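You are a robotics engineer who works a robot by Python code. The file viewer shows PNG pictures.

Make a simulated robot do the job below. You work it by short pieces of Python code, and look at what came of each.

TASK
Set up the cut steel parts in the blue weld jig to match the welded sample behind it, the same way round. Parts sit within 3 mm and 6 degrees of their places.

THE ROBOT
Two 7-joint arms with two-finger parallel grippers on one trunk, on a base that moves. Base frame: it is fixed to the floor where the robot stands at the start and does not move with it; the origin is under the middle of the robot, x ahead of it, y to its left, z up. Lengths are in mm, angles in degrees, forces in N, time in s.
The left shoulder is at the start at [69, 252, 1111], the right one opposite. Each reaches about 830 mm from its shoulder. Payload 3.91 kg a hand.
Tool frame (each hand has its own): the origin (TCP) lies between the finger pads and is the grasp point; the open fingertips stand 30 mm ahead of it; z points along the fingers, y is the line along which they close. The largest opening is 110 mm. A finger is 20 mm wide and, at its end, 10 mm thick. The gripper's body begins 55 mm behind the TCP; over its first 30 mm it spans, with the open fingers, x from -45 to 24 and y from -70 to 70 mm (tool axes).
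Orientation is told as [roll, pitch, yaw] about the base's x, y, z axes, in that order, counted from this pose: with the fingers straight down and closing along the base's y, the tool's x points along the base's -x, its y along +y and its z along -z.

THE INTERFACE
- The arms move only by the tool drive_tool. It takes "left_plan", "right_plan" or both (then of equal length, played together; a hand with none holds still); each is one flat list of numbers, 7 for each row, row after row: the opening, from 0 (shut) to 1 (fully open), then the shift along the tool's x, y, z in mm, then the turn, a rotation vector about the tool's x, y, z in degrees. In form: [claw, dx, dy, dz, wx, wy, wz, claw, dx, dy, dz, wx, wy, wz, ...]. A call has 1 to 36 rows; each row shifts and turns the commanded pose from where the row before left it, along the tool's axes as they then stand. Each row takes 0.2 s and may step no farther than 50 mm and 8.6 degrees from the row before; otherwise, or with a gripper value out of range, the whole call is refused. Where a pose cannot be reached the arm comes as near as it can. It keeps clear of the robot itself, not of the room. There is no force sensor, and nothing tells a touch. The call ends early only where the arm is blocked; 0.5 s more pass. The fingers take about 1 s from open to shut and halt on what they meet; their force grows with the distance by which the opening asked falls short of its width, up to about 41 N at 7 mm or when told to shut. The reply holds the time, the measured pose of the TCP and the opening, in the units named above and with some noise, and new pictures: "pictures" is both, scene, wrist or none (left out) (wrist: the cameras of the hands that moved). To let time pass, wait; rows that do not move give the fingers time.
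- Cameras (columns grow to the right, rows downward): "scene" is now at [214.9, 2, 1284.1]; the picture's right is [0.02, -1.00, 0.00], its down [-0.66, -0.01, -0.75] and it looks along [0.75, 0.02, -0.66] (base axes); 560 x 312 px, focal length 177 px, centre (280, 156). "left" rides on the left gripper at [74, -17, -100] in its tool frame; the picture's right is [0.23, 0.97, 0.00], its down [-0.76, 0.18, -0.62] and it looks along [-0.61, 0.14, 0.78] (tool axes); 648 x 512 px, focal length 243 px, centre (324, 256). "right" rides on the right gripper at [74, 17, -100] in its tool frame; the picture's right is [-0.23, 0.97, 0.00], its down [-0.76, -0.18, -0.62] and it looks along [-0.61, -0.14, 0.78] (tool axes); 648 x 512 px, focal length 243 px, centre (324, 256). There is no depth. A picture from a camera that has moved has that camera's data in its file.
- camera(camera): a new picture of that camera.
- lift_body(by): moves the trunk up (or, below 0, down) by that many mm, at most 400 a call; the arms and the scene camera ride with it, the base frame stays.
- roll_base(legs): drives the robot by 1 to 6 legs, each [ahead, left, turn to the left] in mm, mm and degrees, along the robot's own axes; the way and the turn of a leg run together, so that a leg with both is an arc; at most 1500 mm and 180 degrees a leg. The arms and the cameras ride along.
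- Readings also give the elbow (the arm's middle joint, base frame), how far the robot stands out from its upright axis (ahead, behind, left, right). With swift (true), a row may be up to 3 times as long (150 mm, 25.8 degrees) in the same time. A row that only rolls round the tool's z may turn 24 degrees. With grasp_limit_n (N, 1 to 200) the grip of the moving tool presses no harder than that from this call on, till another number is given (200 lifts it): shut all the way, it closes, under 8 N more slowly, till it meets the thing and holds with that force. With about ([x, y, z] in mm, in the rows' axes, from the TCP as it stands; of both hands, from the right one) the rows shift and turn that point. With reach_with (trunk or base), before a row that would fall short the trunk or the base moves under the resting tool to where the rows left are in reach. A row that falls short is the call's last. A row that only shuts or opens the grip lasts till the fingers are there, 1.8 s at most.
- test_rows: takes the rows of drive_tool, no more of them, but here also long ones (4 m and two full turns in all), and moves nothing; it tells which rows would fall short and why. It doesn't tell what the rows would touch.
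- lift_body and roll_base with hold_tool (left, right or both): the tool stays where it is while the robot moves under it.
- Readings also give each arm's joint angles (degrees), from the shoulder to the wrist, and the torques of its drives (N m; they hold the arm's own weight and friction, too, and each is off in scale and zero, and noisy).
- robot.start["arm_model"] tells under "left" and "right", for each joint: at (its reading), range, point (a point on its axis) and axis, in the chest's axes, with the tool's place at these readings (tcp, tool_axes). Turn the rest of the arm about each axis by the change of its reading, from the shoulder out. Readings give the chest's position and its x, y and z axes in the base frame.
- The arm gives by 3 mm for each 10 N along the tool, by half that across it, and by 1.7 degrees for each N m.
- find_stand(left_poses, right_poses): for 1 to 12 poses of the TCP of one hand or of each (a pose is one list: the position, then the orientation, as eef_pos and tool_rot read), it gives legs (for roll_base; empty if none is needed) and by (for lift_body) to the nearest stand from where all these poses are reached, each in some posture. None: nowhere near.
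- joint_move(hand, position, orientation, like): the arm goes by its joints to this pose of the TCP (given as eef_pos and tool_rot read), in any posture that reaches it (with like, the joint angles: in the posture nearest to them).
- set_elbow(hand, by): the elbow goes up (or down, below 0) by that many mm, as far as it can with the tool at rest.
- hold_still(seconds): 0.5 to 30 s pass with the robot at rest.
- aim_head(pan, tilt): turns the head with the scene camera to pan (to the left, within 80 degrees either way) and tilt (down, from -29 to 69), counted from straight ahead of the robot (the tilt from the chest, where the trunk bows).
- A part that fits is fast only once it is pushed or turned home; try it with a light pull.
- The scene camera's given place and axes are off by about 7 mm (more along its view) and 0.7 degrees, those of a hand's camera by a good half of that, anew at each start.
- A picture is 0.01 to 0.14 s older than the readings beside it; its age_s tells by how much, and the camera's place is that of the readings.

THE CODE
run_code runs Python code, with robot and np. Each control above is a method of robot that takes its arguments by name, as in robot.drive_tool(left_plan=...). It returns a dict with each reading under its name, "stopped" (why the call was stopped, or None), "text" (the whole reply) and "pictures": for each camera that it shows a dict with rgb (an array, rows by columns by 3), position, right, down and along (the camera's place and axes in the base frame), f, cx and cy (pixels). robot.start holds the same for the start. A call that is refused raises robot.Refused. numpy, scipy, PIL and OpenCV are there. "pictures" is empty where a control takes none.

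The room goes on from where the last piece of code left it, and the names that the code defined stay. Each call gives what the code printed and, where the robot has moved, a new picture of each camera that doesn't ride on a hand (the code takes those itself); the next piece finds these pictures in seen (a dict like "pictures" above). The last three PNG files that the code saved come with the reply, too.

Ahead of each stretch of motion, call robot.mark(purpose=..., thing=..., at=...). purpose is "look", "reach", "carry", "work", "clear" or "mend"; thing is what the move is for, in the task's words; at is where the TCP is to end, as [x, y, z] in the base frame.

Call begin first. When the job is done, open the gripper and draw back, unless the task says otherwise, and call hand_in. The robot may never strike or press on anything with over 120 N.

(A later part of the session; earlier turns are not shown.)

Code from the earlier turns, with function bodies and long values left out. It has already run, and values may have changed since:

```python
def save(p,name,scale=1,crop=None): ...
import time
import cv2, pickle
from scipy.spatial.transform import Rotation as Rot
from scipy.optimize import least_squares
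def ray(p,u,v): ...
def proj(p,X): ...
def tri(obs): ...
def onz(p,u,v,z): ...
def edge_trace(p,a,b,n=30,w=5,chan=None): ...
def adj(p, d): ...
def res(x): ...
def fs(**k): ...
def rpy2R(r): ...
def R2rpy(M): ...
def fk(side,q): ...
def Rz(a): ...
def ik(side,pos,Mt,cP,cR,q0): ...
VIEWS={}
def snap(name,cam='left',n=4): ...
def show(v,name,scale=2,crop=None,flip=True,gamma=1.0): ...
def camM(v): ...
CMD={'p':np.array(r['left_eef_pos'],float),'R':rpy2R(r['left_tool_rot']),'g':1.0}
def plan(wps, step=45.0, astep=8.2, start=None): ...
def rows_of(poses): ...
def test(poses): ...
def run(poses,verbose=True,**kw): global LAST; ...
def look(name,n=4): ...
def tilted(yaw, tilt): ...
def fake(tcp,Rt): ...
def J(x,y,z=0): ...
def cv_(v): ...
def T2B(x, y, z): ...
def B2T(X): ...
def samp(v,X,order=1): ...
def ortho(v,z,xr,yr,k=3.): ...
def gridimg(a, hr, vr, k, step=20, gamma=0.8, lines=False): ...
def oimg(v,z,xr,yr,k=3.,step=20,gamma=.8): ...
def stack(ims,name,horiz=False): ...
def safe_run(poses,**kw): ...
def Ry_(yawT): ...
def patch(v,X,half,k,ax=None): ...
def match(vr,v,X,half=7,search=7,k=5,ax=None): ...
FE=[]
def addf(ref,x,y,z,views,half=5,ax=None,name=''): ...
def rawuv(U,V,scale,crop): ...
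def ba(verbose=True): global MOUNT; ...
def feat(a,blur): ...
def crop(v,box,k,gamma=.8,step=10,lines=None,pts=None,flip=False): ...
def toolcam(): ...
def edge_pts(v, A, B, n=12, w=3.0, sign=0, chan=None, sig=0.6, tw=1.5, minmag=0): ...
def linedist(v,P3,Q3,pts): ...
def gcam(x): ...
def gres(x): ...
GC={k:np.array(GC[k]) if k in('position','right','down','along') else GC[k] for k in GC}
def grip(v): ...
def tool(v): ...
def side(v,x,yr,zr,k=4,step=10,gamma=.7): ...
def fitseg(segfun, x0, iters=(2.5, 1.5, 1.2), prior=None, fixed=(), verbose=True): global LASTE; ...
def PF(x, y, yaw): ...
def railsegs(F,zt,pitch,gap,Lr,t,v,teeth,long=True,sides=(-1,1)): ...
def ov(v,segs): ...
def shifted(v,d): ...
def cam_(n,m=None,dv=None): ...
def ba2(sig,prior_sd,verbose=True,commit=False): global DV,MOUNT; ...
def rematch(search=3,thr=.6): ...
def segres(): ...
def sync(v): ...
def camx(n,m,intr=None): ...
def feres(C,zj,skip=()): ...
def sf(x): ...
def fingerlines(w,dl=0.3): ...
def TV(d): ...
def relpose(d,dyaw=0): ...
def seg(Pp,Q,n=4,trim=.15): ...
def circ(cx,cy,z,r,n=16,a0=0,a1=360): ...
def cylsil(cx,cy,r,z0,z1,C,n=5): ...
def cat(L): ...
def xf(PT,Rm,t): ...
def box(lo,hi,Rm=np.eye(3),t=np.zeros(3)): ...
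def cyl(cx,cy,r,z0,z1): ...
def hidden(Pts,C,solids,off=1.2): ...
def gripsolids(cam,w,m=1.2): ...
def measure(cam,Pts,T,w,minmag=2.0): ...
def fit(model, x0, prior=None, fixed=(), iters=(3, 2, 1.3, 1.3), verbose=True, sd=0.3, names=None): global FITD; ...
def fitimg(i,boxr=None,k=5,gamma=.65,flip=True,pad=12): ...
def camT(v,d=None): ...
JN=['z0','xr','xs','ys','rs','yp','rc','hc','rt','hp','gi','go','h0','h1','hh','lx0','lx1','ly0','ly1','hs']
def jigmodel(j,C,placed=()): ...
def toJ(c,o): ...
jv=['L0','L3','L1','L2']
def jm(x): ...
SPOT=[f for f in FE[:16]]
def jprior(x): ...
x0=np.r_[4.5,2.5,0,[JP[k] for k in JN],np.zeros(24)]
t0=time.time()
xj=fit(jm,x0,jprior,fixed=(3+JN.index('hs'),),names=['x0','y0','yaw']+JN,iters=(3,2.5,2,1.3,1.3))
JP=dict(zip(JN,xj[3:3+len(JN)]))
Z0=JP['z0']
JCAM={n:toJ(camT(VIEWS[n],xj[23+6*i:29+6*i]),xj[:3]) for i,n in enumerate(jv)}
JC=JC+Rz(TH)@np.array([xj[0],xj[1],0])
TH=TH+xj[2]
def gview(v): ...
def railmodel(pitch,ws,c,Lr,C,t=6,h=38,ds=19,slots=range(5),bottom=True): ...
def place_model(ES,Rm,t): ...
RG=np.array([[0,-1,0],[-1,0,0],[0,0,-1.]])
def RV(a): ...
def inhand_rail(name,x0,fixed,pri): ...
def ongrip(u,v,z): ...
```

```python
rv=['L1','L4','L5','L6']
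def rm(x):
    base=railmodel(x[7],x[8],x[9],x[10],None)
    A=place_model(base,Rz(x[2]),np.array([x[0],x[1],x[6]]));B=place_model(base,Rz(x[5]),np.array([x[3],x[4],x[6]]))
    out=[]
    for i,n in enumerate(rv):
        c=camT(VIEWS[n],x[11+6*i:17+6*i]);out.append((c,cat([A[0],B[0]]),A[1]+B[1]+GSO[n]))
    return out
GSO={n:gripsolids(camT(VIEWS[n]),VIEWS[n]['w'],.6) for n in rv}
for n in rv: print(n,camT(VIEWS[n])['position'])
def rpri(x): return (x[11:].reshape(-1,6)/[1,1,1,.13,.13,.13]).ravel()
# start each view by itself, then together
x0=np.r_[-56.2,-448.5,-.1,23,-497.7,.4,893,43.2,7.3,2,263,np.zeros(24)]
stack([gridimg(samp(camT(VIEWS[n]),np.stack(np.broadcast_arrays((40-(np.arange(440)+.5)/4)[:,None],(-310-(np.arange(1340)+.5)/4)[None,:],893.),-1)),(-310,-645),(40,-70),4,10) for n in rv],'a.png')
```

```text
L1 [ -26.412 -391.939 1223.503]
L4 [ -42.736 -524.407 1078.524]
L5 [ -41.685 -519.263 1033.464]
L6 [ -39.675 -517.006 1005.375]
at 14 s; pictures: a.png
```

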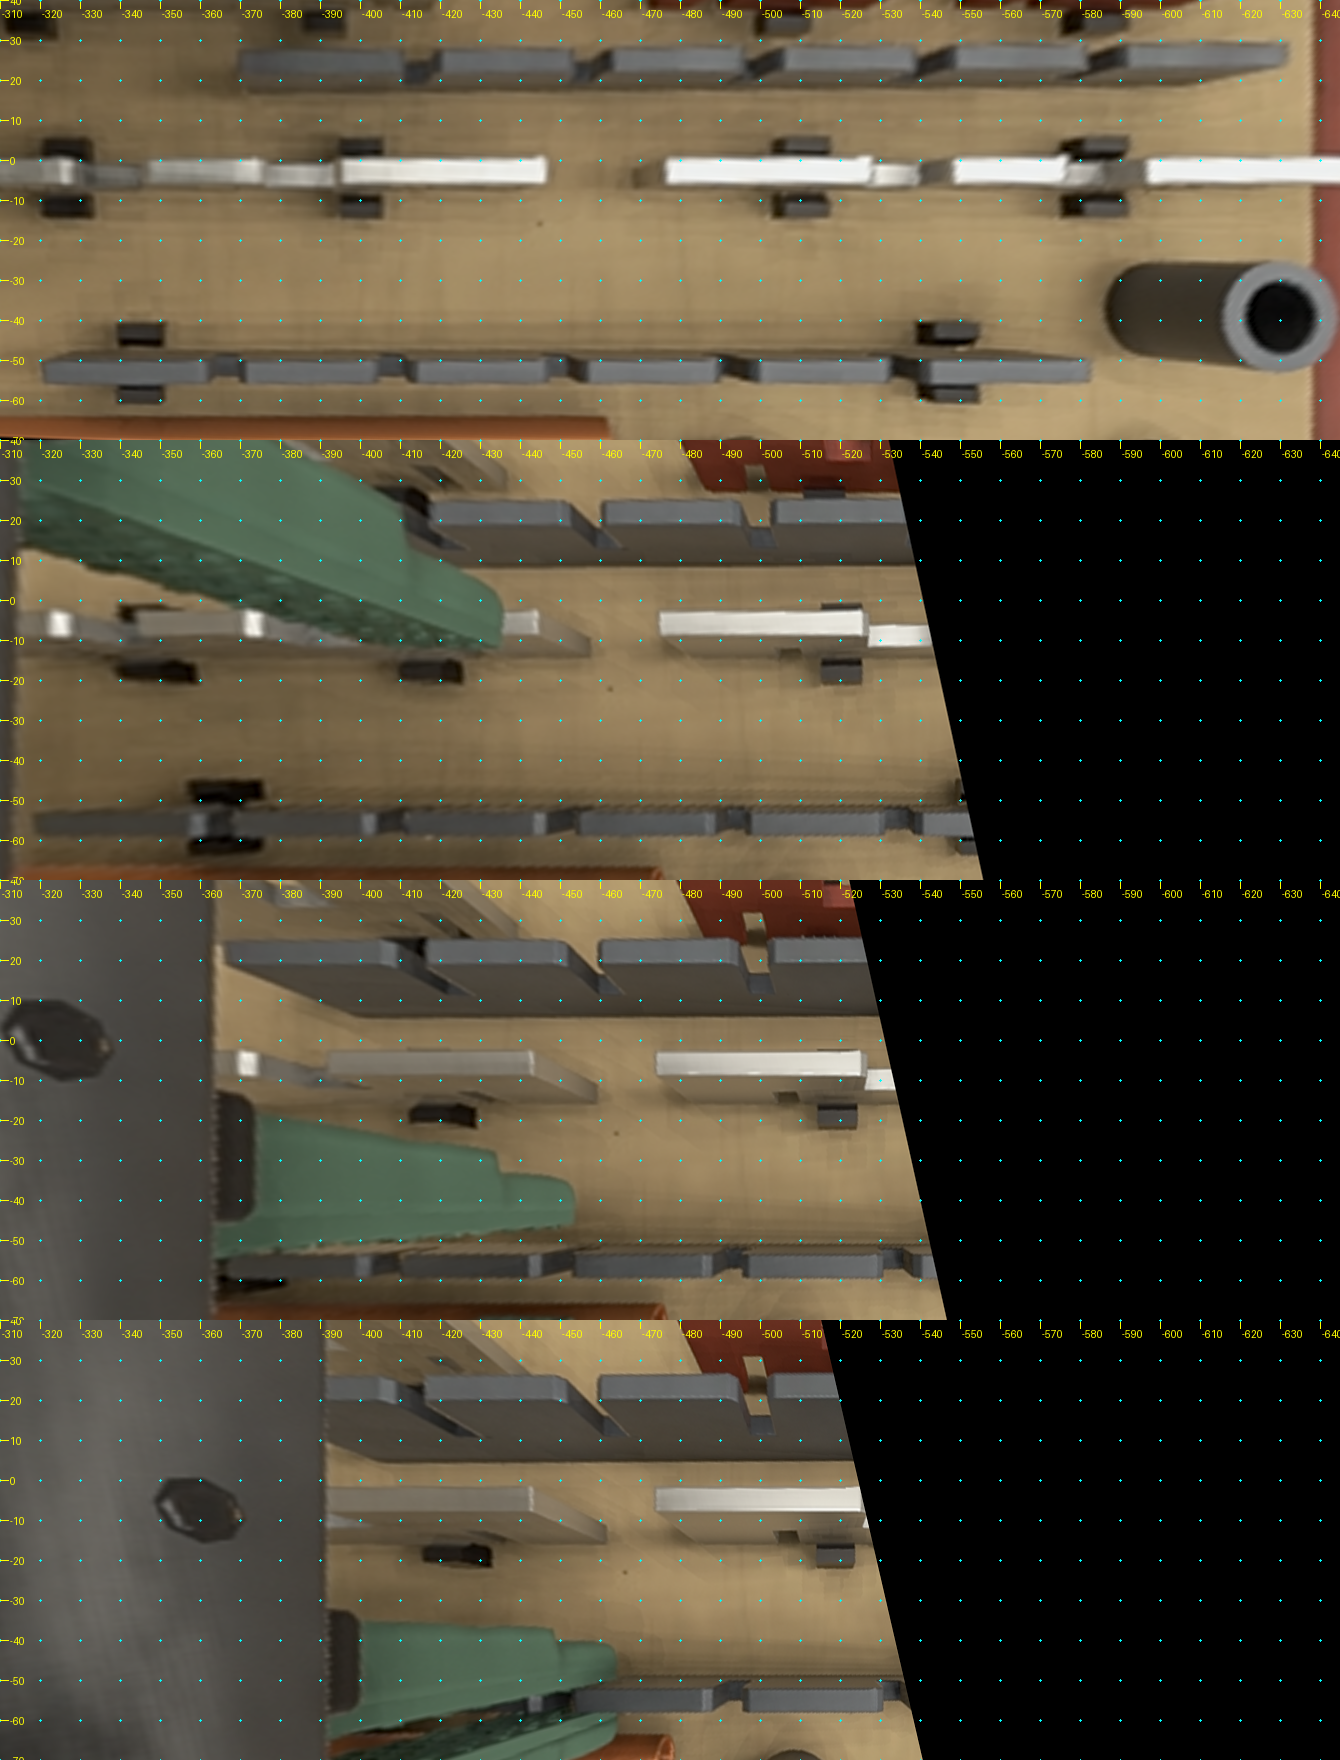

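```python
xh=inhand_rail('L6',[2,0.2,12.2,0,0,0,42.5,7.3,2],(3,6),lambda x:np.array([(x[2]-12.2)/2,x[4]/.2]))
def smooth(wps,r=25.,step=45.,astep=8.2):
    # polyline with rounded corners, resampled; wps: (pos,R,opening mm)
    P0=[CMD['p']]+[np.array(w[0],float) for w in wps];Rs=[CMD['R']];Gs=[CMD['g']]
    for w in wps: Rs.append(Rs[-1] if w[1] is None else w[1]);Gs.append(Gs[-1] if w[2] is None else w[2]/110.)
    n=len(P0);ln=[np.linalg.norm(P0[i+1]-P0[i])+1e-9 for i in range(n-1)]
    def lin(s):
        i=min(int(s),n-2);k=s-i;return P0[i]+(P0[i+1]-P0[i])*k
    def at(s):
        i=min(int(s),n-2);k=s-i;p=lin(s)
        for j in range(1,n-1):
            rr=min(r,.5*ln[j-1],.5*ln[j]);a,b=j-rr/ln[j-1],j+rr/ln[j]
            if a<s<b:
                t=.5*(s-a)/(j-a) if s<j else .5+.5*(s-j)/(b-j);p=(1-t)**2*lin(a)+2*t*(1-t)*P0[j]+t*t*lin(b)
        rv=Rot.from_matrix(Rs[i].T@Rs[i+1]).as_rotvec()
        return p,Rs[i]@Rot.from_rotvec(rv*k).as_matrix(),Gs[i]+(Gs[i+1]-Gs[i])*k
    ss=np.linspace(0,n-1,200*(n-1)+1);Q=[at(s) for s in ss];c=[0]
    for s,a,b in zip(ss[:-1],Q[:-1],Q[1:]):
        w=wps[min(int(s+1e-6),n-2)];st=w[3] if len(w)>3 else step
        c.append(c[-1]+max(np.linalg.norm(b[0]-a[0])/st,np.degrees(Rot.from_matrix(a[1].T@b[1]).magnitude())/astep,1e-6))
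    N=int(np.ceil(c[-1]));return [at(s) for s in np.interp(np.linspace(0,c[-1],N+1)[1:],c,ss)]
p0=B2T(CMD['p']);print(p0,R2rpy(CMD['R']))
zc=Z0+40+12.2+45  # rail bottom 45 over the jig plate (pins stand 32)
ps=smooth([(T2B(p0[0],p0[1],985),None,0,25),(T2B(-55,-60,985),Ry_(90),0),(T2B(-55,2,zc),Ry_(90),0,30)],r=30)
print(len(ps),[np.round(B2T(p[0])).tolist() for p in ps])
robot.mark(purpose='carry',thing='near rail',at=list(map(float,T2B(-55,2,Z0+52))))
safe_run(ps);v=look('L7',6)
show(v,'a.png',3.5,(120,0,520,310),gamma=.75)
```

```text
x 1.68(0.03), y 0.11(0.08), z 12.60(0.14), rx 0.00(0.00), ry 0.05(0.15), rz -0.06(0.09), pitch 42.50(0.00), ws 7.65(0.09), c 1.84(0.05)
rms px 0.34 n [43]
[ -56.527 -448.752  906.5  ] [  0.     0.   100.65]
14 [[-57.0, -449.0, 931.0], [-57.0, -449.0, 955.0], [-56.0, -441.0, 978.0], [-56.0, -399.0, 985.0], [-56.0, -356.0, 985.0], [-56.0, -312.0, 985.0], [-56.0, -268.0, 985.0], [-56.0, -224.0, 985.0], [-55.0, -181.0, 985.0], [-55.0, -137.0, 985.0], [-55.0, -93.0, 985.0], [-55.0, -53.0, 981.0], [-55.0, -25.0, 973.0], [-55.0, 2.0, 963.0]]
t 17.1 pos [495.2 240.3 961.6] err [ 1.593  1.573 -1.205] roterr [-0.222 -0.448 -0.143] w 5.5 stopped None
   q [136.8, 110.8, -95.4, 120.5, -89.5, 102.7, -64.7] tq [2.08, -5.39, 9.48, -0.34, -0.09, 0.11, -0.04] elbow [198.0, 285.6, 1082.6]
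at 17 s; pictures: scene, a.png
```

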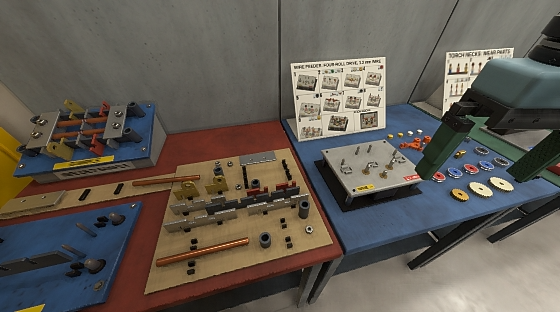

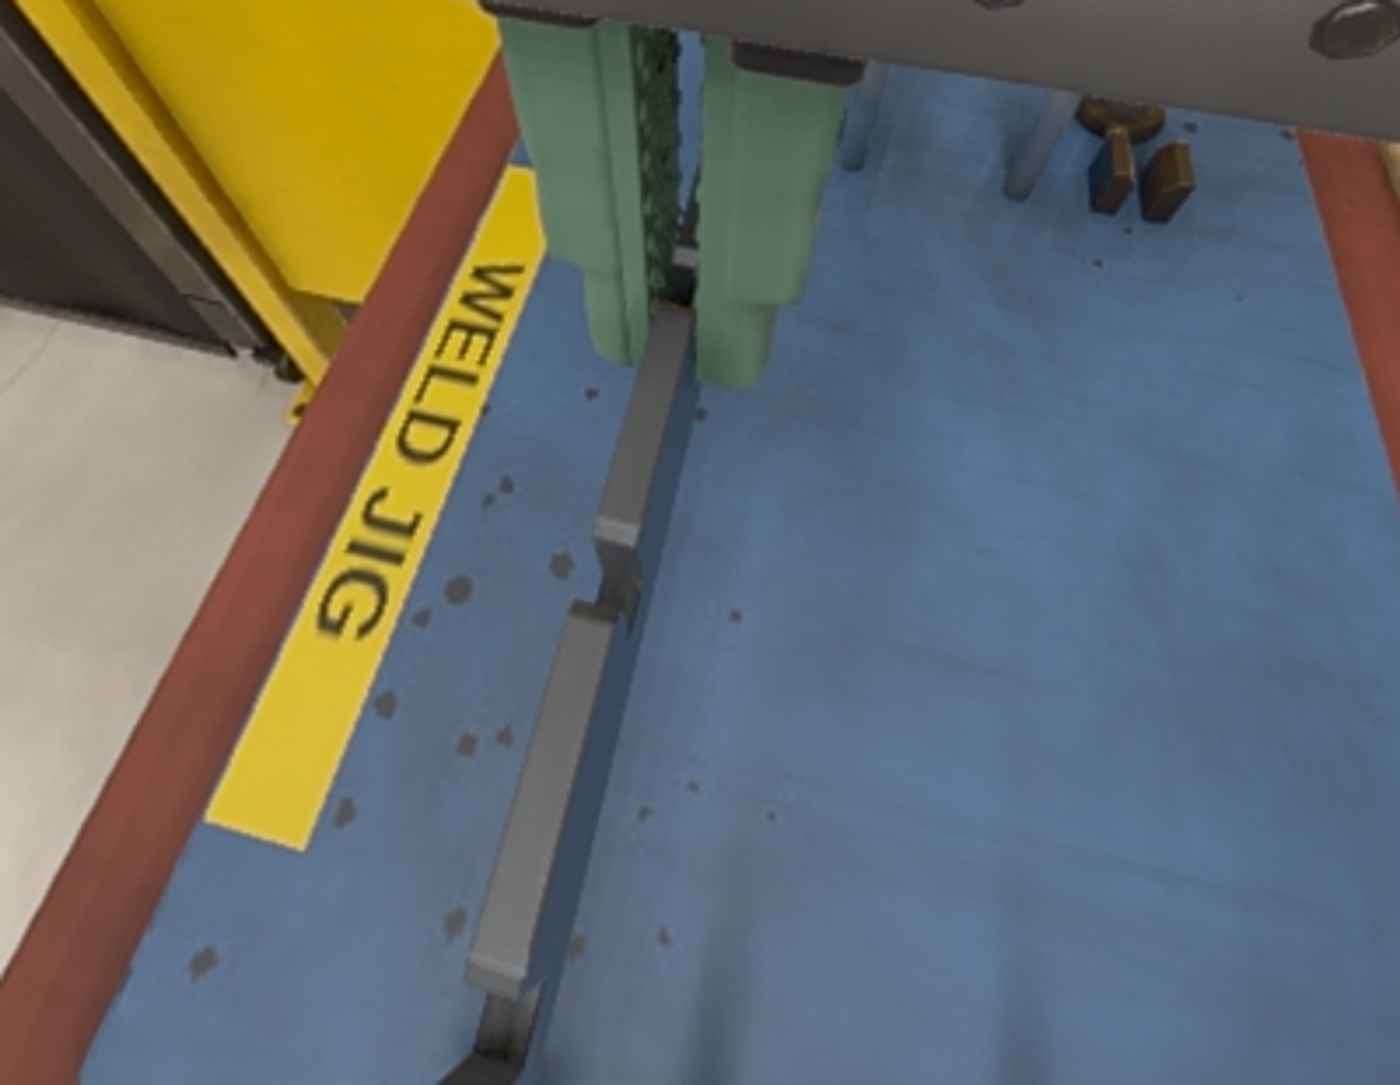

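```python
AX=(np.array([1.,0,0]),np.array([0,1.,0]))
def orthoJ(c,z,xr,yr,k):
    xs=xr[1]-(np.arange(int((xr[1]-xr[0])*k))+.5)/k; ys=yr[1]-(np.arange(int((yr[1]-yr[0])*k))+.5)/k
    return samp(c,np.stack(np.broadcast_arrays(xs[:,None],ys[None,:],float(z)),-1))
def oJ(c,z,xr,yr,k=4,step=10,gamma=.7): return gridimg(orthoJ(c,z,xr,yr,k),(yr[1],yr[0]),(xr[1],xr[0]),k,step,gamma)
def findspots(c,xr,yr,solids,thr=.035):
    k=3;g=np.log(np.clip(orthoJ(c,Z0,xr,yr,k),0,255)[...,2]+8);d=cv2.GaussianBlur(g,(0,0),3*k)-cv2.GaussianBlur(g,(0,0),.8*k)
    mx=cv2.dilate(d,np.ones((15,15)));out=[]
    for i,j in zip(*np.where((d==mx)&(d>thr))):
        X=np.array([xr[1]-(i+.5)/k,yr[1]-(j+.5)/k,Z0]);ring=X+np.array([[a,b,0] for a in (-6,0,6) for b in (-6,0,6)]);uv=proj(c,ring)
        if hidden(ring,c['position'],solids).any() or uv.min()<3 or uv[:,0].max()>645: continue
        out.append((X,float(d[i,j])))
    return out
cj=JCAM['L3'];sp=findspots(cj,(-98,105),(-165,100),jigmodel(JP,cj['position'])[1]+gripsolids(cj,110))
SP=[dict(X=X,ref=cj,half=4.5,s=s) for X,s in sp]+[dict(X=np.array([-112.,y,Z0]),ref=cj,half=7,s=1) for y in (-38,-22,-8,8,22,38)]
print([(np.round(s['X'][:2]).tolist(),round(s['s'],2)) for s in SP])
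PLACED=[]   # (E,S) of parts set in the jig
def locate(name,held=None,d0=None,verbose=True,extra=True,iters=(4,2.5,1.5,1.2),psd=(2,2,2,.25,.25,.25)):
    v=VIEWS[name];d=np.zeros(6) if d0 is None else np.array(d0,float);base=camT(v)
    for it,w in enumerate(iters):
        c=shifted(base,d);E,S=jigmodel(JP,c['position']);S=S+gripsolids(c,v['w']);sdv=np.full(len(E[0]),.35)
        for pl in PLACED:
            S=S+pl['S']
            if extra and pl.get('E') is not None: E=cat([E,pl['E']]);sdv=np.r_[sdv,np.full(len(pl['E'][0]),pl.get('sd',.6))]
        if held is not None:
            Rg=camM(c)@camM(GC).T;g=c['position']-Rg@GC['position'];S=S+[box(s[1]-1.5,s[2]+1.5,Rg@s[3],Rg@s[4]+g) for s in held]
        e,nn,ok,mag=measure(c,E[0],E[1],w,3.);ok&=~hidden(E[0],c['position'],S)
        if it==0 and len(iters)>3: sdv=sdv*3
        X3=[];U=[]
        for s in SP:
            ring=s['X']+np.array([[a,b,0] for a in (-1,0,1) for b in (-1,0,1)])*s['half'];uv=proj(c,ring)
            if uv.min()<2 or uv[:,0].max()>646 or ((ring-c['position'])@c['along']).min()<20 or hidden(ring,c['position'],S).any(): continue
            u,sc=match(s['ref'],c,s['X'],s['half'],5 if it==0 else 2,ax=AX)
            if u is not None and sc>.75: X3.append(s['X']);U.append(u)
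        X3=np.array(X3).reshape(-1,3);U=np.array(U).reshape(-1,2)
        def f(x):
            c=shifted(base,x);r=np.r_[np.sum((proj(c,E[0][ok])-e[ok])*nn[ok],1)/sdv[ok],((proj(c,X3)-U)/.3).ravel()]
            return np.r_[np.sign(r)*np.sqrt(4*np.log1p(r*r/4)),x/np.array(psd)]
        s=least_squares(f,d);d=s.x
    c=shifted(base,d);Rg=camM(c)@camM(GC).T;g=c['position']-Rg@GC['position']
    global FITD;FITD=([(c,E,S)],[(e,nn,ok,ok)])
    v['cj']=c;v['gj']=g;v['Rgj']=Rg;v['d']=d
    if verbose:
        print(name,'d',np.round(d,2),'sd',np.round(np.sqrt(np.diag(np.linalg.inv(s.jac.T@s.jac))),2),'edges',ok.sum(),'rms',round(float(np.sqrt(np.mean(s.fun[:max(1,ok.sum())]**2))),2),'spots',len(X3),'rms px',round(float(np.sqrt(np.mean((proj(c,X3)-U)**2))),2) if len(X3) else None)
        print('   grip',np.round(g,2),'rpy',np.round(R2rpy(Rg),2),'| cmd',np.round(B2T(v['cp']),2),np.round(R2rpy(Rz(-TH)@v['cR']),2),'| read',np.round(B2T(v['tcp']),1))
    return g,Rg
xh=inhand_rail('L7',xh,(3,6),lambda x:np.array([(x[2]-12.2)/2,x[4]/.5]))
def railheld(xh): return place_model(railmodel(42.5,7.4,2,260,None,h=40,ds=20),RV(xh[3:6])@RG,xh[:3])
g,Rg=locate('L7',railheld(xh)[1])
def rail_report(g,Rg,xh):
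    Rr=Rg@RV(xh[3:6])@RG;t=g+Rg@xh[:3]
    for a in (-130,-110,0,110,130): print('  rail bottom at',a,np.round(t+Rr@[0,a,-40]-[0,0,Z0],2))
rail_report(g,Rg,xh);fitimg(0,None,3).save('a.png')
```

```text
[([82.0, -67.0], 0.04), ([82.0, -92.0], 0.05), ([81.0, 81.0], 0.04), ([80.0, 100.0], 0.04), ([79.0, -112.0], 0.04), ([75.0, 100.0], 0.05), ([54.0, 97.0], 0.09), ([52.0, 6.0], 0.04), ([50.0, -82.0], 0.05), ([48.0, -86.0], 0.04), ([46.0, 84.0], 0.1), ([37.0, 100.0], 0.04), ([36.0, 96.0], 0.04), ([22.0, 68.0], 0.04), ([18.0, -23.0], 0.04), ([10.0, 92.0], 0.04), ([-12.0, -95.0], 0.04), ([-20.0, 48.0], 0.04), ([-22.0, -56.0], 0.06), ([-34.0, -24.0], 0.17), ([-36.0, -55.0], 0.1), ([-39.0, 54.0], 0.05), ([-44.0, 32.0], 0.22), ([-44.0, -61.0], 0.17), ([-51.0, 17.0], 0.21), ([-51.0, -81.0], 0.3), ([-61.0, 38.0], 0.15), ([-65.0, -8.0], 0.31), ([-65.0, -45.0], 0.4), ([-70.0, 31.0], 0.22), ([-70.0, 50.0], 0.16), ([-72.0, -83.0], 0.36), ([-73.0, -23.0], 0.4), ([-74.0, -55.0], 0.29), ([-78.0, 16.0], 0.23), ([-78.0, -136.0], 0.37), ([-80.0, -58.0], 0.35), ([-81.0, -126.0], 0.35), ([-90.0, -10.0], 0.27), ([-90.0, -147.0], 0.39), ([-92.0, -33.0], 0.41), ([-93.0, -140.0], 0.43), ([-93.0, -14.0], 0.17), ([-98.0, -40.0], 0.29), ([-98.0, -56.0], 0.36), ([-98.0, -73.0], 0.34), ([-112.0, -38.0], 1), ([-112.0, -22.0], 1), ([-112.0, -8.0], 1), ([-112.0, 8.0], 1), ([-112.0, 22.0], 1), ([-112.0, 38.0], 1)]
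x 1.60(0.04), y 0.31(0.08), z 12.69(0.15), rx 0.00(0.00), ry 0.01(0.22), rz 0.11(0.09), pitch 42.50(0.00), ws 7.49(0.09), c 1.95(0.06)
rms px 0.36 n [44]
L7 d [ 1.48 -0.53 -0.16 -0.13  0.17 -0.04] sd [0.37 0.42 0.25 0.12 0.1  0.03] edges 50 rms 0.5 spots 27 rms px 0.35
   grip [-51.24   3.45 962.86] rpy [-0.1   0.36 89.95] | cmd [-55.    2.  962.8] [ 0.  0. 90.] | read [-53.1   3.3 961.6]
  rail bottom at -130 [ -51.81 -128.48   45.42]
  rail bottom at -110 [ -51.76 -108.48   45.29]
  rail bottom at 0 [-51.46   1.52  44.58]
  rail bottom at 110 [-51.16 111.52  43.88]
  rail bottom at 130 [-51.11 131.52  43.75]
at 17 s; pictures: a.png
```

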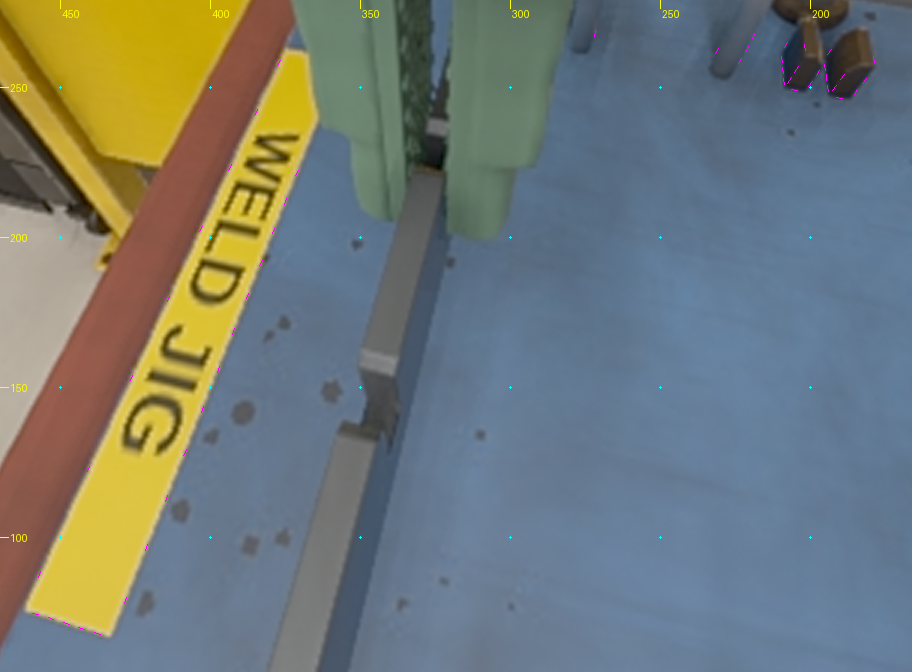

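```python
SP=[s for s in SP if s['s']>0.095 and not (s['X'][1]>80)]
def corrected(g,Rg,gt,Rt,kr=1.0):
    # commanded pose that takes the grip from (g,Rg) to (gt,Rt), all in the jig frame
    rv=Rot.from_matrix(Rt@Rg.T).as_rotvec()*kr
    return CMD['p']+TV(np.array(gt)-g),Rot.from_rotvec(TV(rv)).as_matrix()@CMD['R']
def grip_for(xh,Rpart,tpart,RG_=None):
    Rh=RV(xh[3:6])@(RG if RG_ is None else RG_);Rt=Rpart@Rh.T;return np.array(tpart)-Rt@xh[:3],Rt
gt,Rt=grip_for(xh,np.eye(3),[-55,0,Z0+40+22])
p,Rr=corrected(g,Rg,gt,Rt,.8)
safe_run(plan([(p,Rr,0,15)]));v=look('L8',6)
xh=inhand_rail('L8',xh,(3,6),lambda x:np.array([(x[2]-12.2)/2,x[4]/.5]))
g,Rg=locate('L8',railheld(xh)[1]);rail_report(g,Rg,xh)
```

```text
t 17.8 pos [493.8 236.4 939. ] err [ 3.249  0.132 -1.232] roterr [ 0.056 -0.272 -0.27 ] w 5.5 stopped None
   q [134.7, 111.7, -98.0, 122.0, -91.7, 98.7, -64.2] tq [2.59, -4.5, 9.54, -0.53, 0.01, 0.12, 0.04] elbow [191.7, 289.3, 1081.2]
x 1.63(0.04), y 0.28(0.08), z 12.64(0.15), rx 0.00(0.00), ry -0.03(0.22), rz 0.15(0.09), pitch 42.50(0.00), ws 7.54(0.10), c 1.96(0.06)
rms px 0.35 n [43]
L8 d [ 0.89 -0.08 -0.25 -0.11  0.1  -0.12] sd [0.41 0.48 0.29 0.15 0.13 0.07] edges 26 rms 0.41 spots 14 rms px 0.16
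   grip [-54.39   0.7  940.09] rpy [-0.19 -0.15 89.97] | cmd [-58.45   0.14 940.23] [ 0.08 -0.3  90.12] | read [-55.2  -0.3 939. ]
  rail bottom at -130 [ -54.91 -130.77   21.44]
  rail bottom at -110 [ -54.85 -110.77   21.5 ]
  rail bottom at 0 [-54.5   -0.77  21.84]
  rail bottom at 110 [-54.14 109.23  22.18]
  rail bottom at 130 [-54.08 129.23  22.24]
at 18 s; pictures: scene
```

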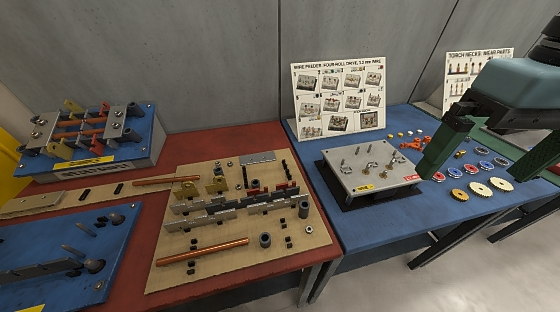

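```python
gt,Rt=grip_for(xh,np.eye(3),[-55,0,Z0+40+0.0])
p,Rr=corrected(g,Rg,gt,Rt,.5)
pm=p.copy();pm[2]+=18
safe_run(plan([(pm,Rr,0,8),(p,Rr,0,6.5)]));v=look('L9',6)
xh=inhand_rail('L9',xh,(3,6),lambda x:np.array([(x[2]-12.2)/2,x[4]/.5]))
g,Rg=locate('L9',railheld(xh)[1]);rail_report(g,Rg,xh)
show(v,'a.png',3,(120,0,520,310),gamma=.75)
```

```text
t 19.1 pos [492.8 237.2 918.9] err [2.75  0.074 0.514] roterr [ 0.062 -0.367 -0.262] w 5.5 stopped None
   q [132.8, 112.0, -100.5, 121.9, -93.4, 94.8, -64.5] tq [2.25, -4.53, 9.06, -0.03, -0.21, -0.09, -0.11] elbow [189.7, 285.6, 1083.6]
x 1.64(0.04), y 0.25(0.07), z 12.41(0.16), rx 0.00(0.00), ry 0.08(0.23), rz 0.12(0.09), pitch 42.50(0.00), ws 7.42(0.09), c 1.97(0.06)
rms px 0.39 n [43]
L9 d [ 1.51 -0.63  0.09 -0.19 -0.    0.02] sd [0.49 0.45 0.28 0.15 0.19 0.06] edges 24 rms 0.56 spots 16 rms px 0.16
   grip [-54.24   1.33 919.6 ] rpy [-0.13 -0.11 90.04] | cmd [-58.79   1.08 918.39] [ 0.17 -0.21 90.22] | read [-56.1   0.6 918.9]
  rail bottom at -130 [ -54.54 -130.28    1.53]
  rail bottom at -110 [ -54.52 -110.28    1.54]
  rail bottom at 0 [-54.37  -0.28   1.58]
  rail bottom at 110 [-54.23 109.72   1.63]
  rail bottom at 130 [-54.2  129.72   1.63]
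at 19 s; pictures: scene, a.png
```

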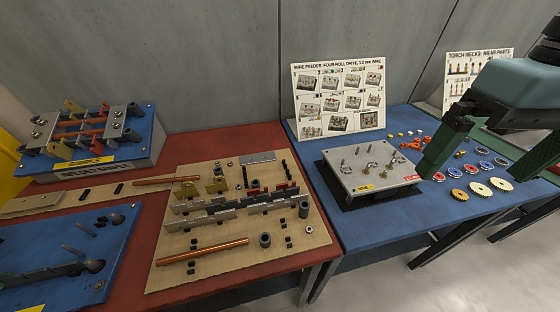

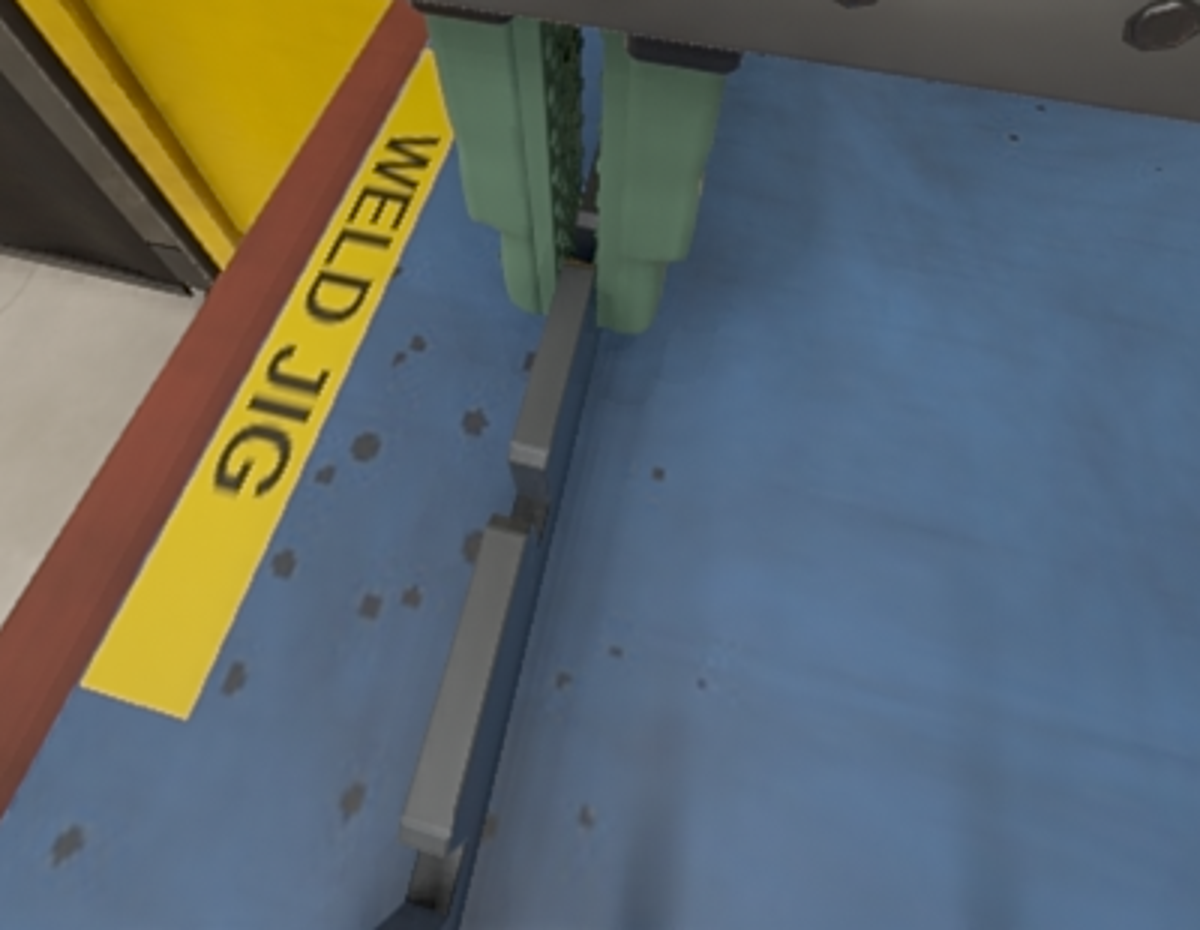

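```python
p0=B2T(CMD['p'])
robot.mark(purpose='clear',thing='near rail',at=list(map(float,T2B(-50,-90,985))))
safe_run([(CMD['p'].copy(),CMD['R'].copy(),22/110)],verbose=False)
safe_run(smooth([(T2B(p0[0],p0[1],975),None,26,30),(T2B(-45,-85,990),Ry_(90),40)],r=25));v=look('L10',6)
g,Rg=locate('L10',None)
show(v,'a.png',3.5,(120,0,520,310),gamma=.7)
```

```text
t 21.0 pos [520.2 156.4 990. ] err [0.841 1.374 0.   ] roterr [-0.098 -0.018 -0.045] w 39.7 stopped None
   q [135.0, 100.2, -91.4, 127.6, -83.1, 103.2, -46.3] tq [3.95, -3.96, 7.65, -1.48, 0.1, 0.1, -0.09] elbow [255.2, 292.3, 1108.8]
L10 d [-0.22 -0.82  0.22 -0.14  0.05 -0.03] sd [0.28 0.26 0.13 0.07 0.07 0.02] edges 132 rms 0.6 spots 16 rms px 0.17
   grip [-41.88 -83.32 990.  ] rpy [ 0.04  0.27 90.15] | cmd [-45. -85. 990.] [ 0.  0. 90.] | read [-43.9 -83.8 990. ]
at 21 s; pictures: scene, a.png
```

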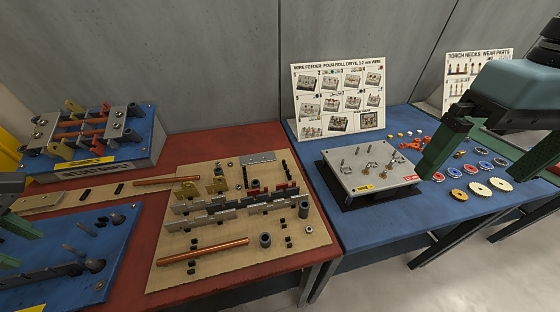

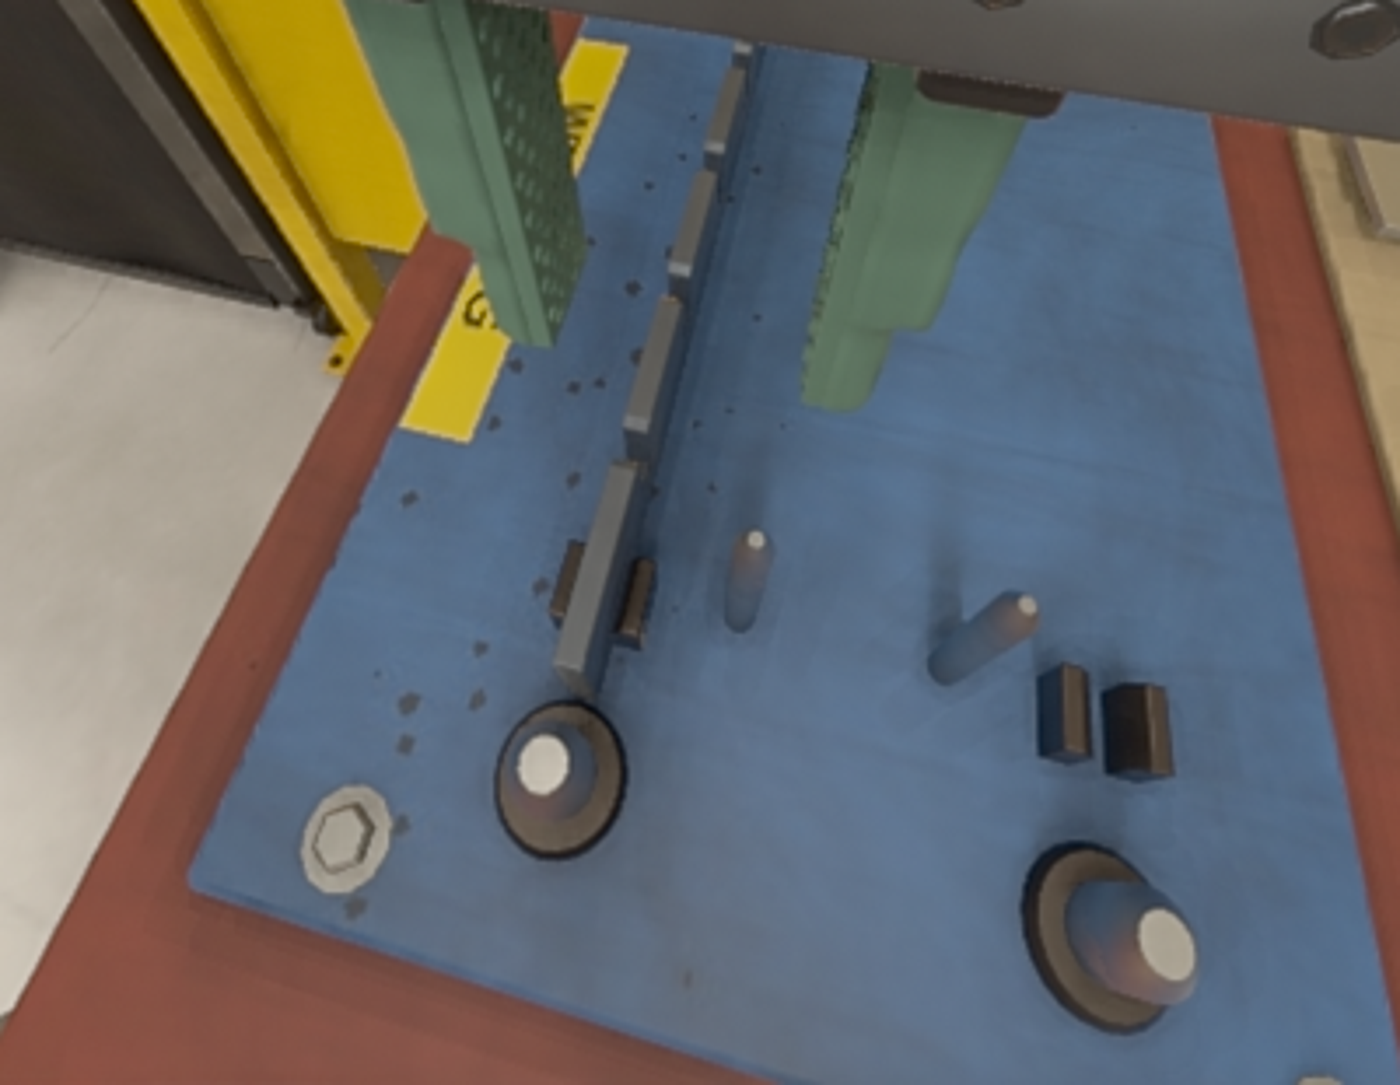

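```python
def fitplaced(mfun,x0,views,names,prior=None,fixed=(),iters=(2.5,1.8,1.3,1.3),others=()):
    so={n:jigmodel(JP,VIEWS[n]['cj']['position'])[1]+gripsolids(VIEWS[n]['cj'],VIEWS[n]['w'],.5)+list(others) for n in views}
    def m(x):
        E,S=mfun(x);return [(VIEWS[n]['cj'],E,S+so[n]) for n in views]
    return fit(m,x0,prior,fixed=fixed,names=names,iters=iters)
mrail=lambda x:place_model(railmodel(x[5],7.45,2,x[6],None,h=40,ds=20),Rz(x[2])@RV([x[4],0,0]),np.array([x[0],x[1],Z0+x[3]]))
xr1=fitplaced(mrail,[-54.5,-.3,0,41.3,0,42.5,260],['L9','L10'],['x','y','yaw','top','tilt','pitch','L'])
fitimg(1,(300,50,400,300),5).save('a.png')
c=VIEWS['L10']['cj']
for u,v_ in [(304,155.8),(226.6,137)]: pass
print([np.round(onz(c,*rawuv(U,V,3.5,(120,0,520,310)),Z0+h),1) for U,V in [(756,540),(1027,605)] for h in (58,62,66)])
```

```text
x -54.62(0.06), y 0.24(0.15), yaw 0.16(0.06), top 40.05(0.25), tilt -0.76(0.18), pitch 42.73(0.08), L 260.31(0.35)
rms px 0.35 n [44, 72]
[array([ -24. , -104.1,  923.6]), array([ -24. , -105.3,  927.6]), array([ -24.1, -106.5,  931.6]), array([  24.7, -104. ,  923.6]), array([  23.4, -105.2,  927.6]), array([  22.2, -106.4,  931.6])]
at 21 s; pictures: a.png
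```

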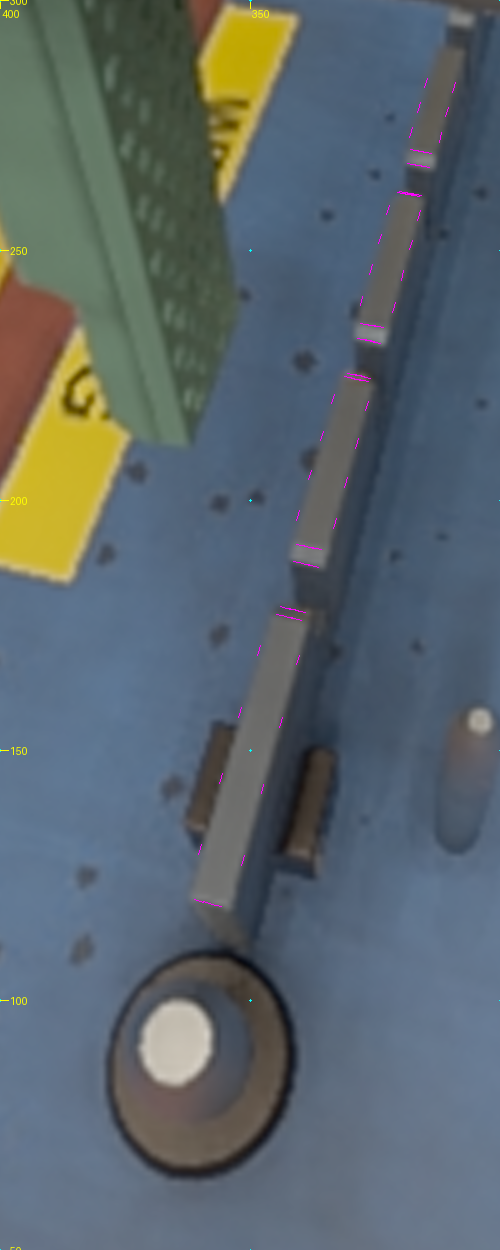

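```python
for k in (0,-1,-2):
    def ms(x):
        y,z=x
        E=cat([seg((-57.6,y+3.72,Z0+z-2),(-51.6,y+3.72,Z0+z-2),5,.25),seg((-57.6,y+5.72,Z0+z),(-51.6,y+5.72,Z0+z),5,.25)]);return E,[]
    fitplaced(ms,[k*42.7,40.5],['L9','L10'],['y','z'],iters=(2,1.5,1.2))
for n in ('L10',):
    xr_=fitplaced(mrail,[-54.5,-.3,0,41,0,42.5,260],[n],['x','y','yaw','top','tilt','pitch','L'],fixed=(4,5))
c=VIEWS['L10']['cj']
ln=[proj(c,np.array([[-57.6,-130,Z0+z],[-51.6,-130,Z0+z]])) for z in (0,3,41)]
stack([crop(c,(335,95,375,145),18,flip=True,gamma=.55,step=50),crop(c,(335,95,375,145),18,flip=True,gamma=.55,step=50,lines=ln)],'a.png',True)
```

```text
y 2.96(0.64), z 36.42(0.84)
rms px 0.04 n [3, 10]
y -42.26(0.11), z 39.77(0.31)
rms px 0.1 n [10, 10]
y -85.36(0.03), z 41.83(0.17)
rms px 0.34 n [8, 10]
x -54.47(0.09), y 0.56(0.17), yaw 0.01(0.06), top 39.40(0.30), tilt 0.00(0.00), pitch 42.50(0.00), L 260.32(0.31)
rms px 0.23 n [72]
at 21 s; pictures: a.png
```

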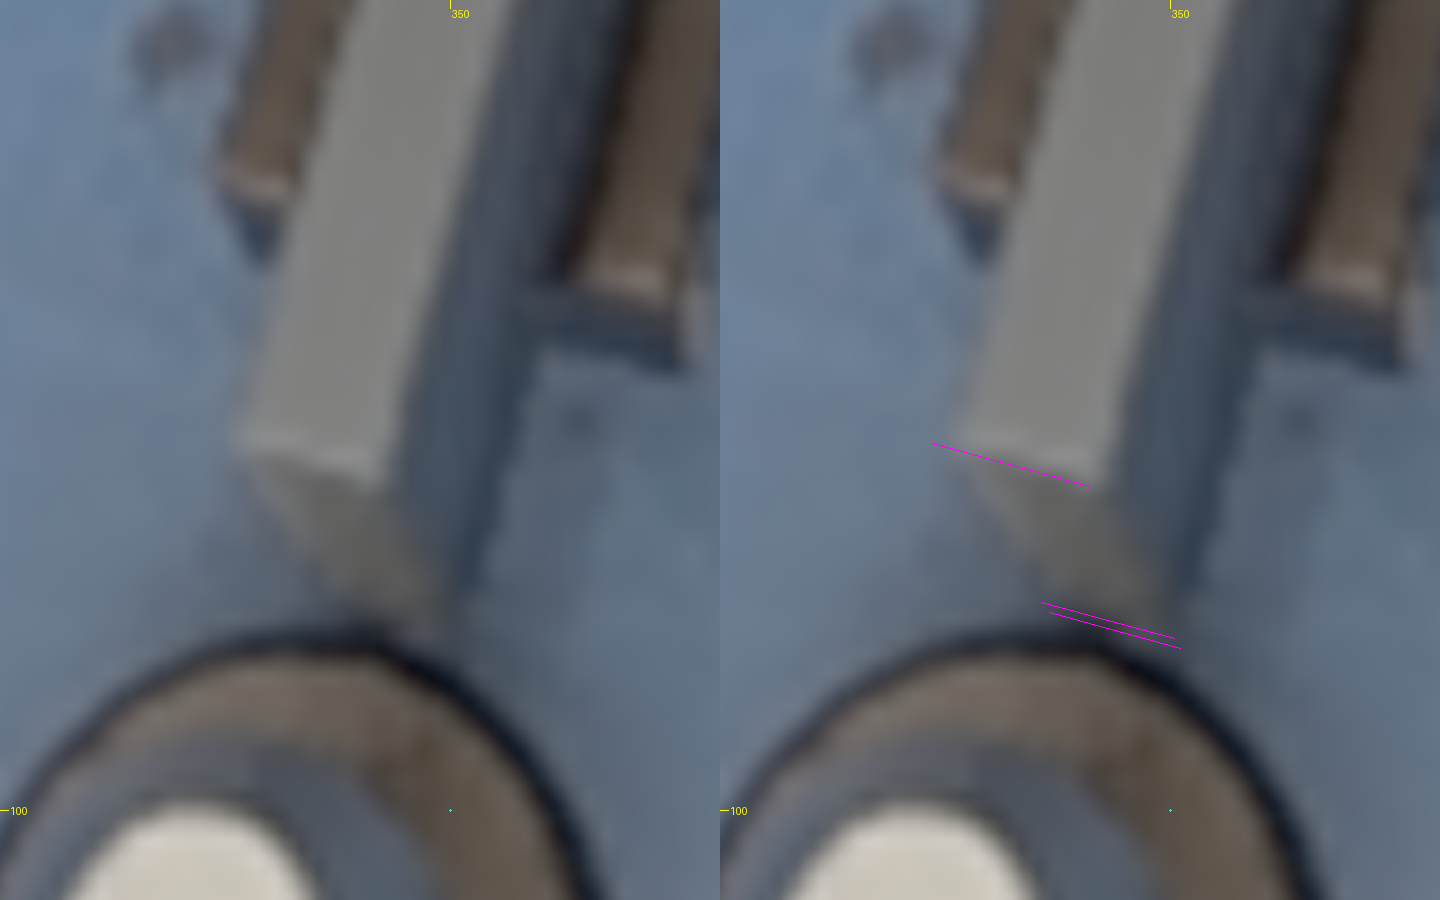

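```python
def onx(c,u,v,x):
    o,d=ray(c,u,v);return o+d*(x-o[0])/d[0]
for nm,(u,v_) in dict(tipin=(309.5,198.5),tipout=(293,196),out1=(288,203),out2=(285.3,218),step=(277,220.5),up=(270,245),r_tipout=(359,210),r_out2=(365,233),r_step=(375,239)).items(): print(nm,np.round(onx(GC,u,v_,9.8),1))
E_,S_=mrail([-54.6,.3,0,40,0,42.6,260]);PLACED.append(dict(name='railN',E=None,S=S_))
robot.mark(purpose='reach',thing='far rail',at=list(map(float,T2B(22,-499,911))))
safe_run(smooth([(T2B(10,-420,985),Ry_(90),20),(T2B(21.5,-499,945),Ry_(90.4),14,30)],r=60));v=look('L11',6)
show(v,'a.png',3.5,(120,0,520,310),gamma=.75)
```

```text
tipin [  9.8 -10.3  29.1]
tipout [  9.8 -19.4  27.8]
out1 [  9.8 -21.1  18.5]
out2 [  9.8 -20.5   3.2]
step [  9.8 -23.8  -0.4]
up [  9.8 -23.7 -19.3]
r_tipout [ 9.8 18.5 28. ]
r_out2 [ 9.8 18.9  4.2]
r_step [ 9.8 23.5  0.5]
t 24.1 pos [ 661.5 -238.9  947.2] err [1.002 0.913 2.2  ] roterr [ 0.08   0.117 -0.344] w 13.6 stopped None
   q [125.8, 26.7, -93.9, 101.2, -84.3, 88.0, -0.4] tq [18.05, 0.2, 8.84, -0.98, -0.06, 0.19, 0.03] elbow [573.0, 54.9, 1143.6]
at 24 s; pictures: scene, a.png
```

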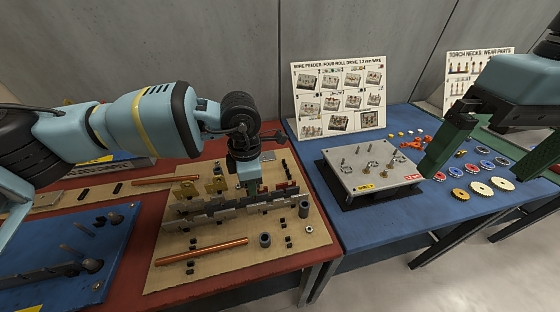

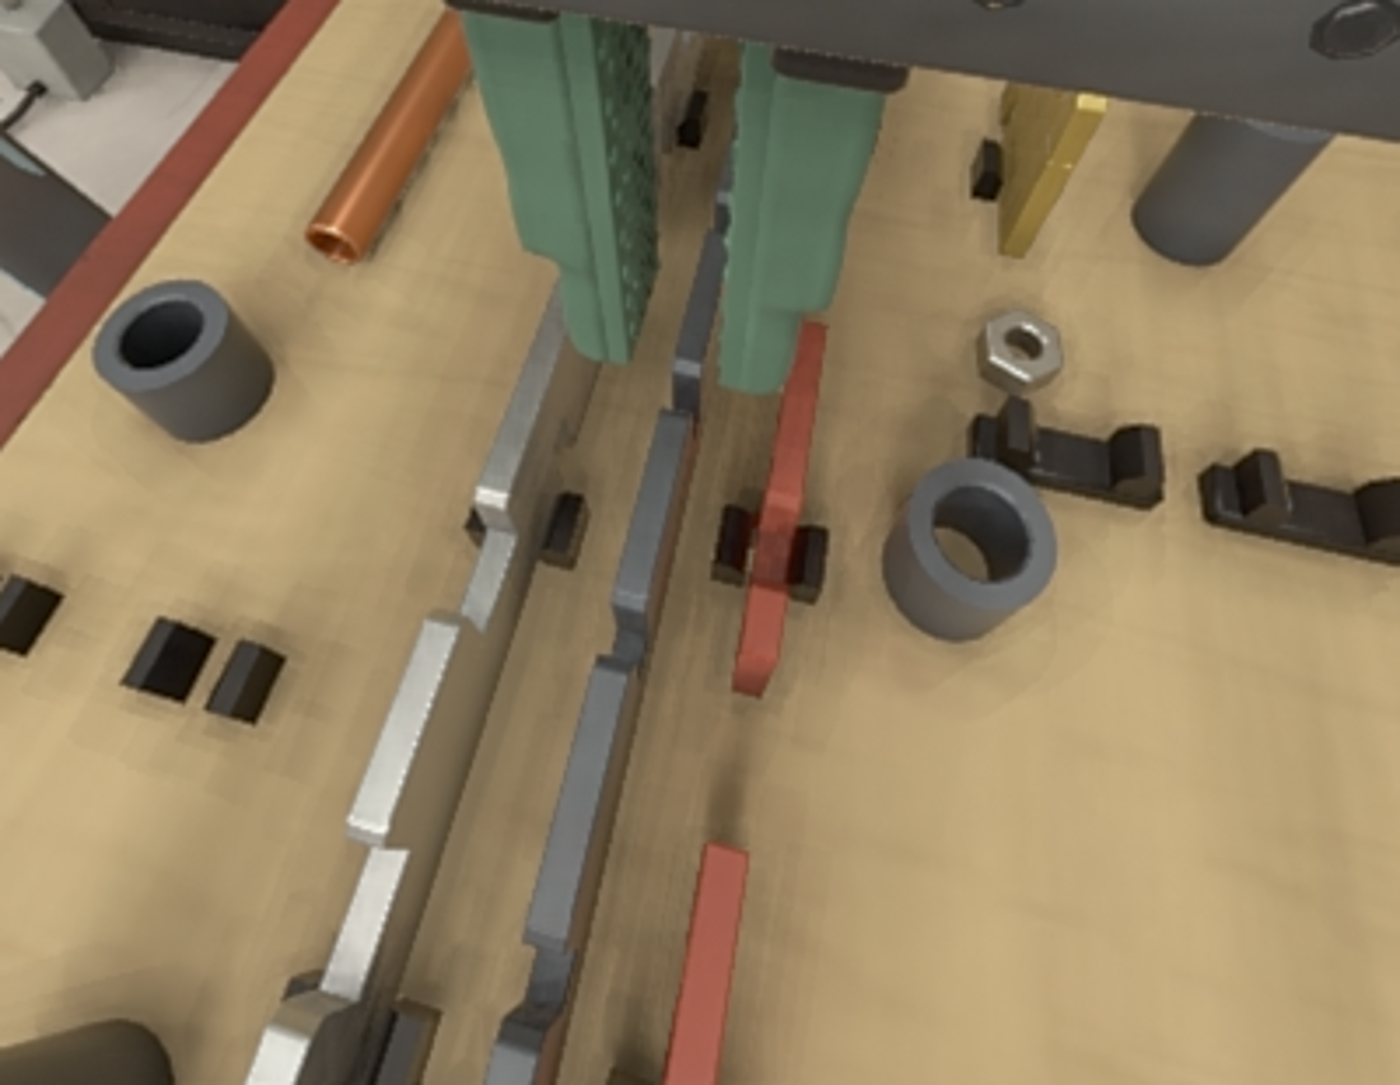

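```python
g,Rg=grip(VIEWS['L11']);t=Rg.T@(T2B(22.6,-499.3,895.5)-g);print(t)
for z in (49,51,53): print(z,[np.round(ongrip(*rawuv(U,V,3.5,(120,0,520,310)),z+dz)[:2],1).tolist() for U,V,dz in [(688,362,0),(686,374,2),(631,597,0),(629,610,2),(613,660,2),(548,932,0),(546,943,2)]])
xh=inhand_rail('L11',[t[0],t[1],t[2],0,0,0,42.6,7.45,2],(3,6,7,8),lambda x:np.array([(x[2]-t[2])/2,x[4]/.2]))
fitimg(0,(290,0,400,270),4).save('a.png')
print('hook top',[np.round(ongrip(*rawuv(U,V,3.5,(120,0,520,310)),xh[2]),1) for U,V in [(768,490),(802,495),(826,324),(708,843),(748,850)]],'rib',[np.round(ongrip(*rawuv(U,V,3.5,(120,0,520,310)),xh[2]),1) for U,V in [(510,490),(460,622)]])
```

```text
[ 1.705  0.369 52.355]
49 [[-3.2, 0.6], [-1.7, 0.6], [38.8, 0.2], [40.3, 0.2], [47.7, 0.7], [79.9, 0.0], [81.1, 0.1]]
51 [[-4.2, 0.8], [-2.6, 0.8], [38.4, 0.4], [39.9, 0.4], [47.4, 0.9], [80.0, 0.2], [81.3, 0.3]]
53 [[-5.2, 1.0], [-3.6, 1.0], [38.0, 0.6], [39.5, 0.6], [47.1, 1.1], [80.2, 0.4], [81.4, 0.5]]
x 0.63(0.03), y 0.93(0.06), z 52.45(0.11), rx 0.00(0.00), ry 0.23(0.13), rz -0.01(0.07), pitch 42.60(0.00), ws 7.45(0.00), c 2.00(0.00)
rms px 0.34 n [66]
hook top [array([ 15.9, -18.2,  52.4]), array([ 15.5, -24.2,  52.4]), array([-19.3, -24. ,  52.4]), array([ 66.2, -18.3,  52.4]), array([ 65.7, -23.9,  52.4])] rib [array([26.2, 25.7, 52.4]), array([47.8, 26.1, 52.4])]
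at 24 s; pictures: a.png
```

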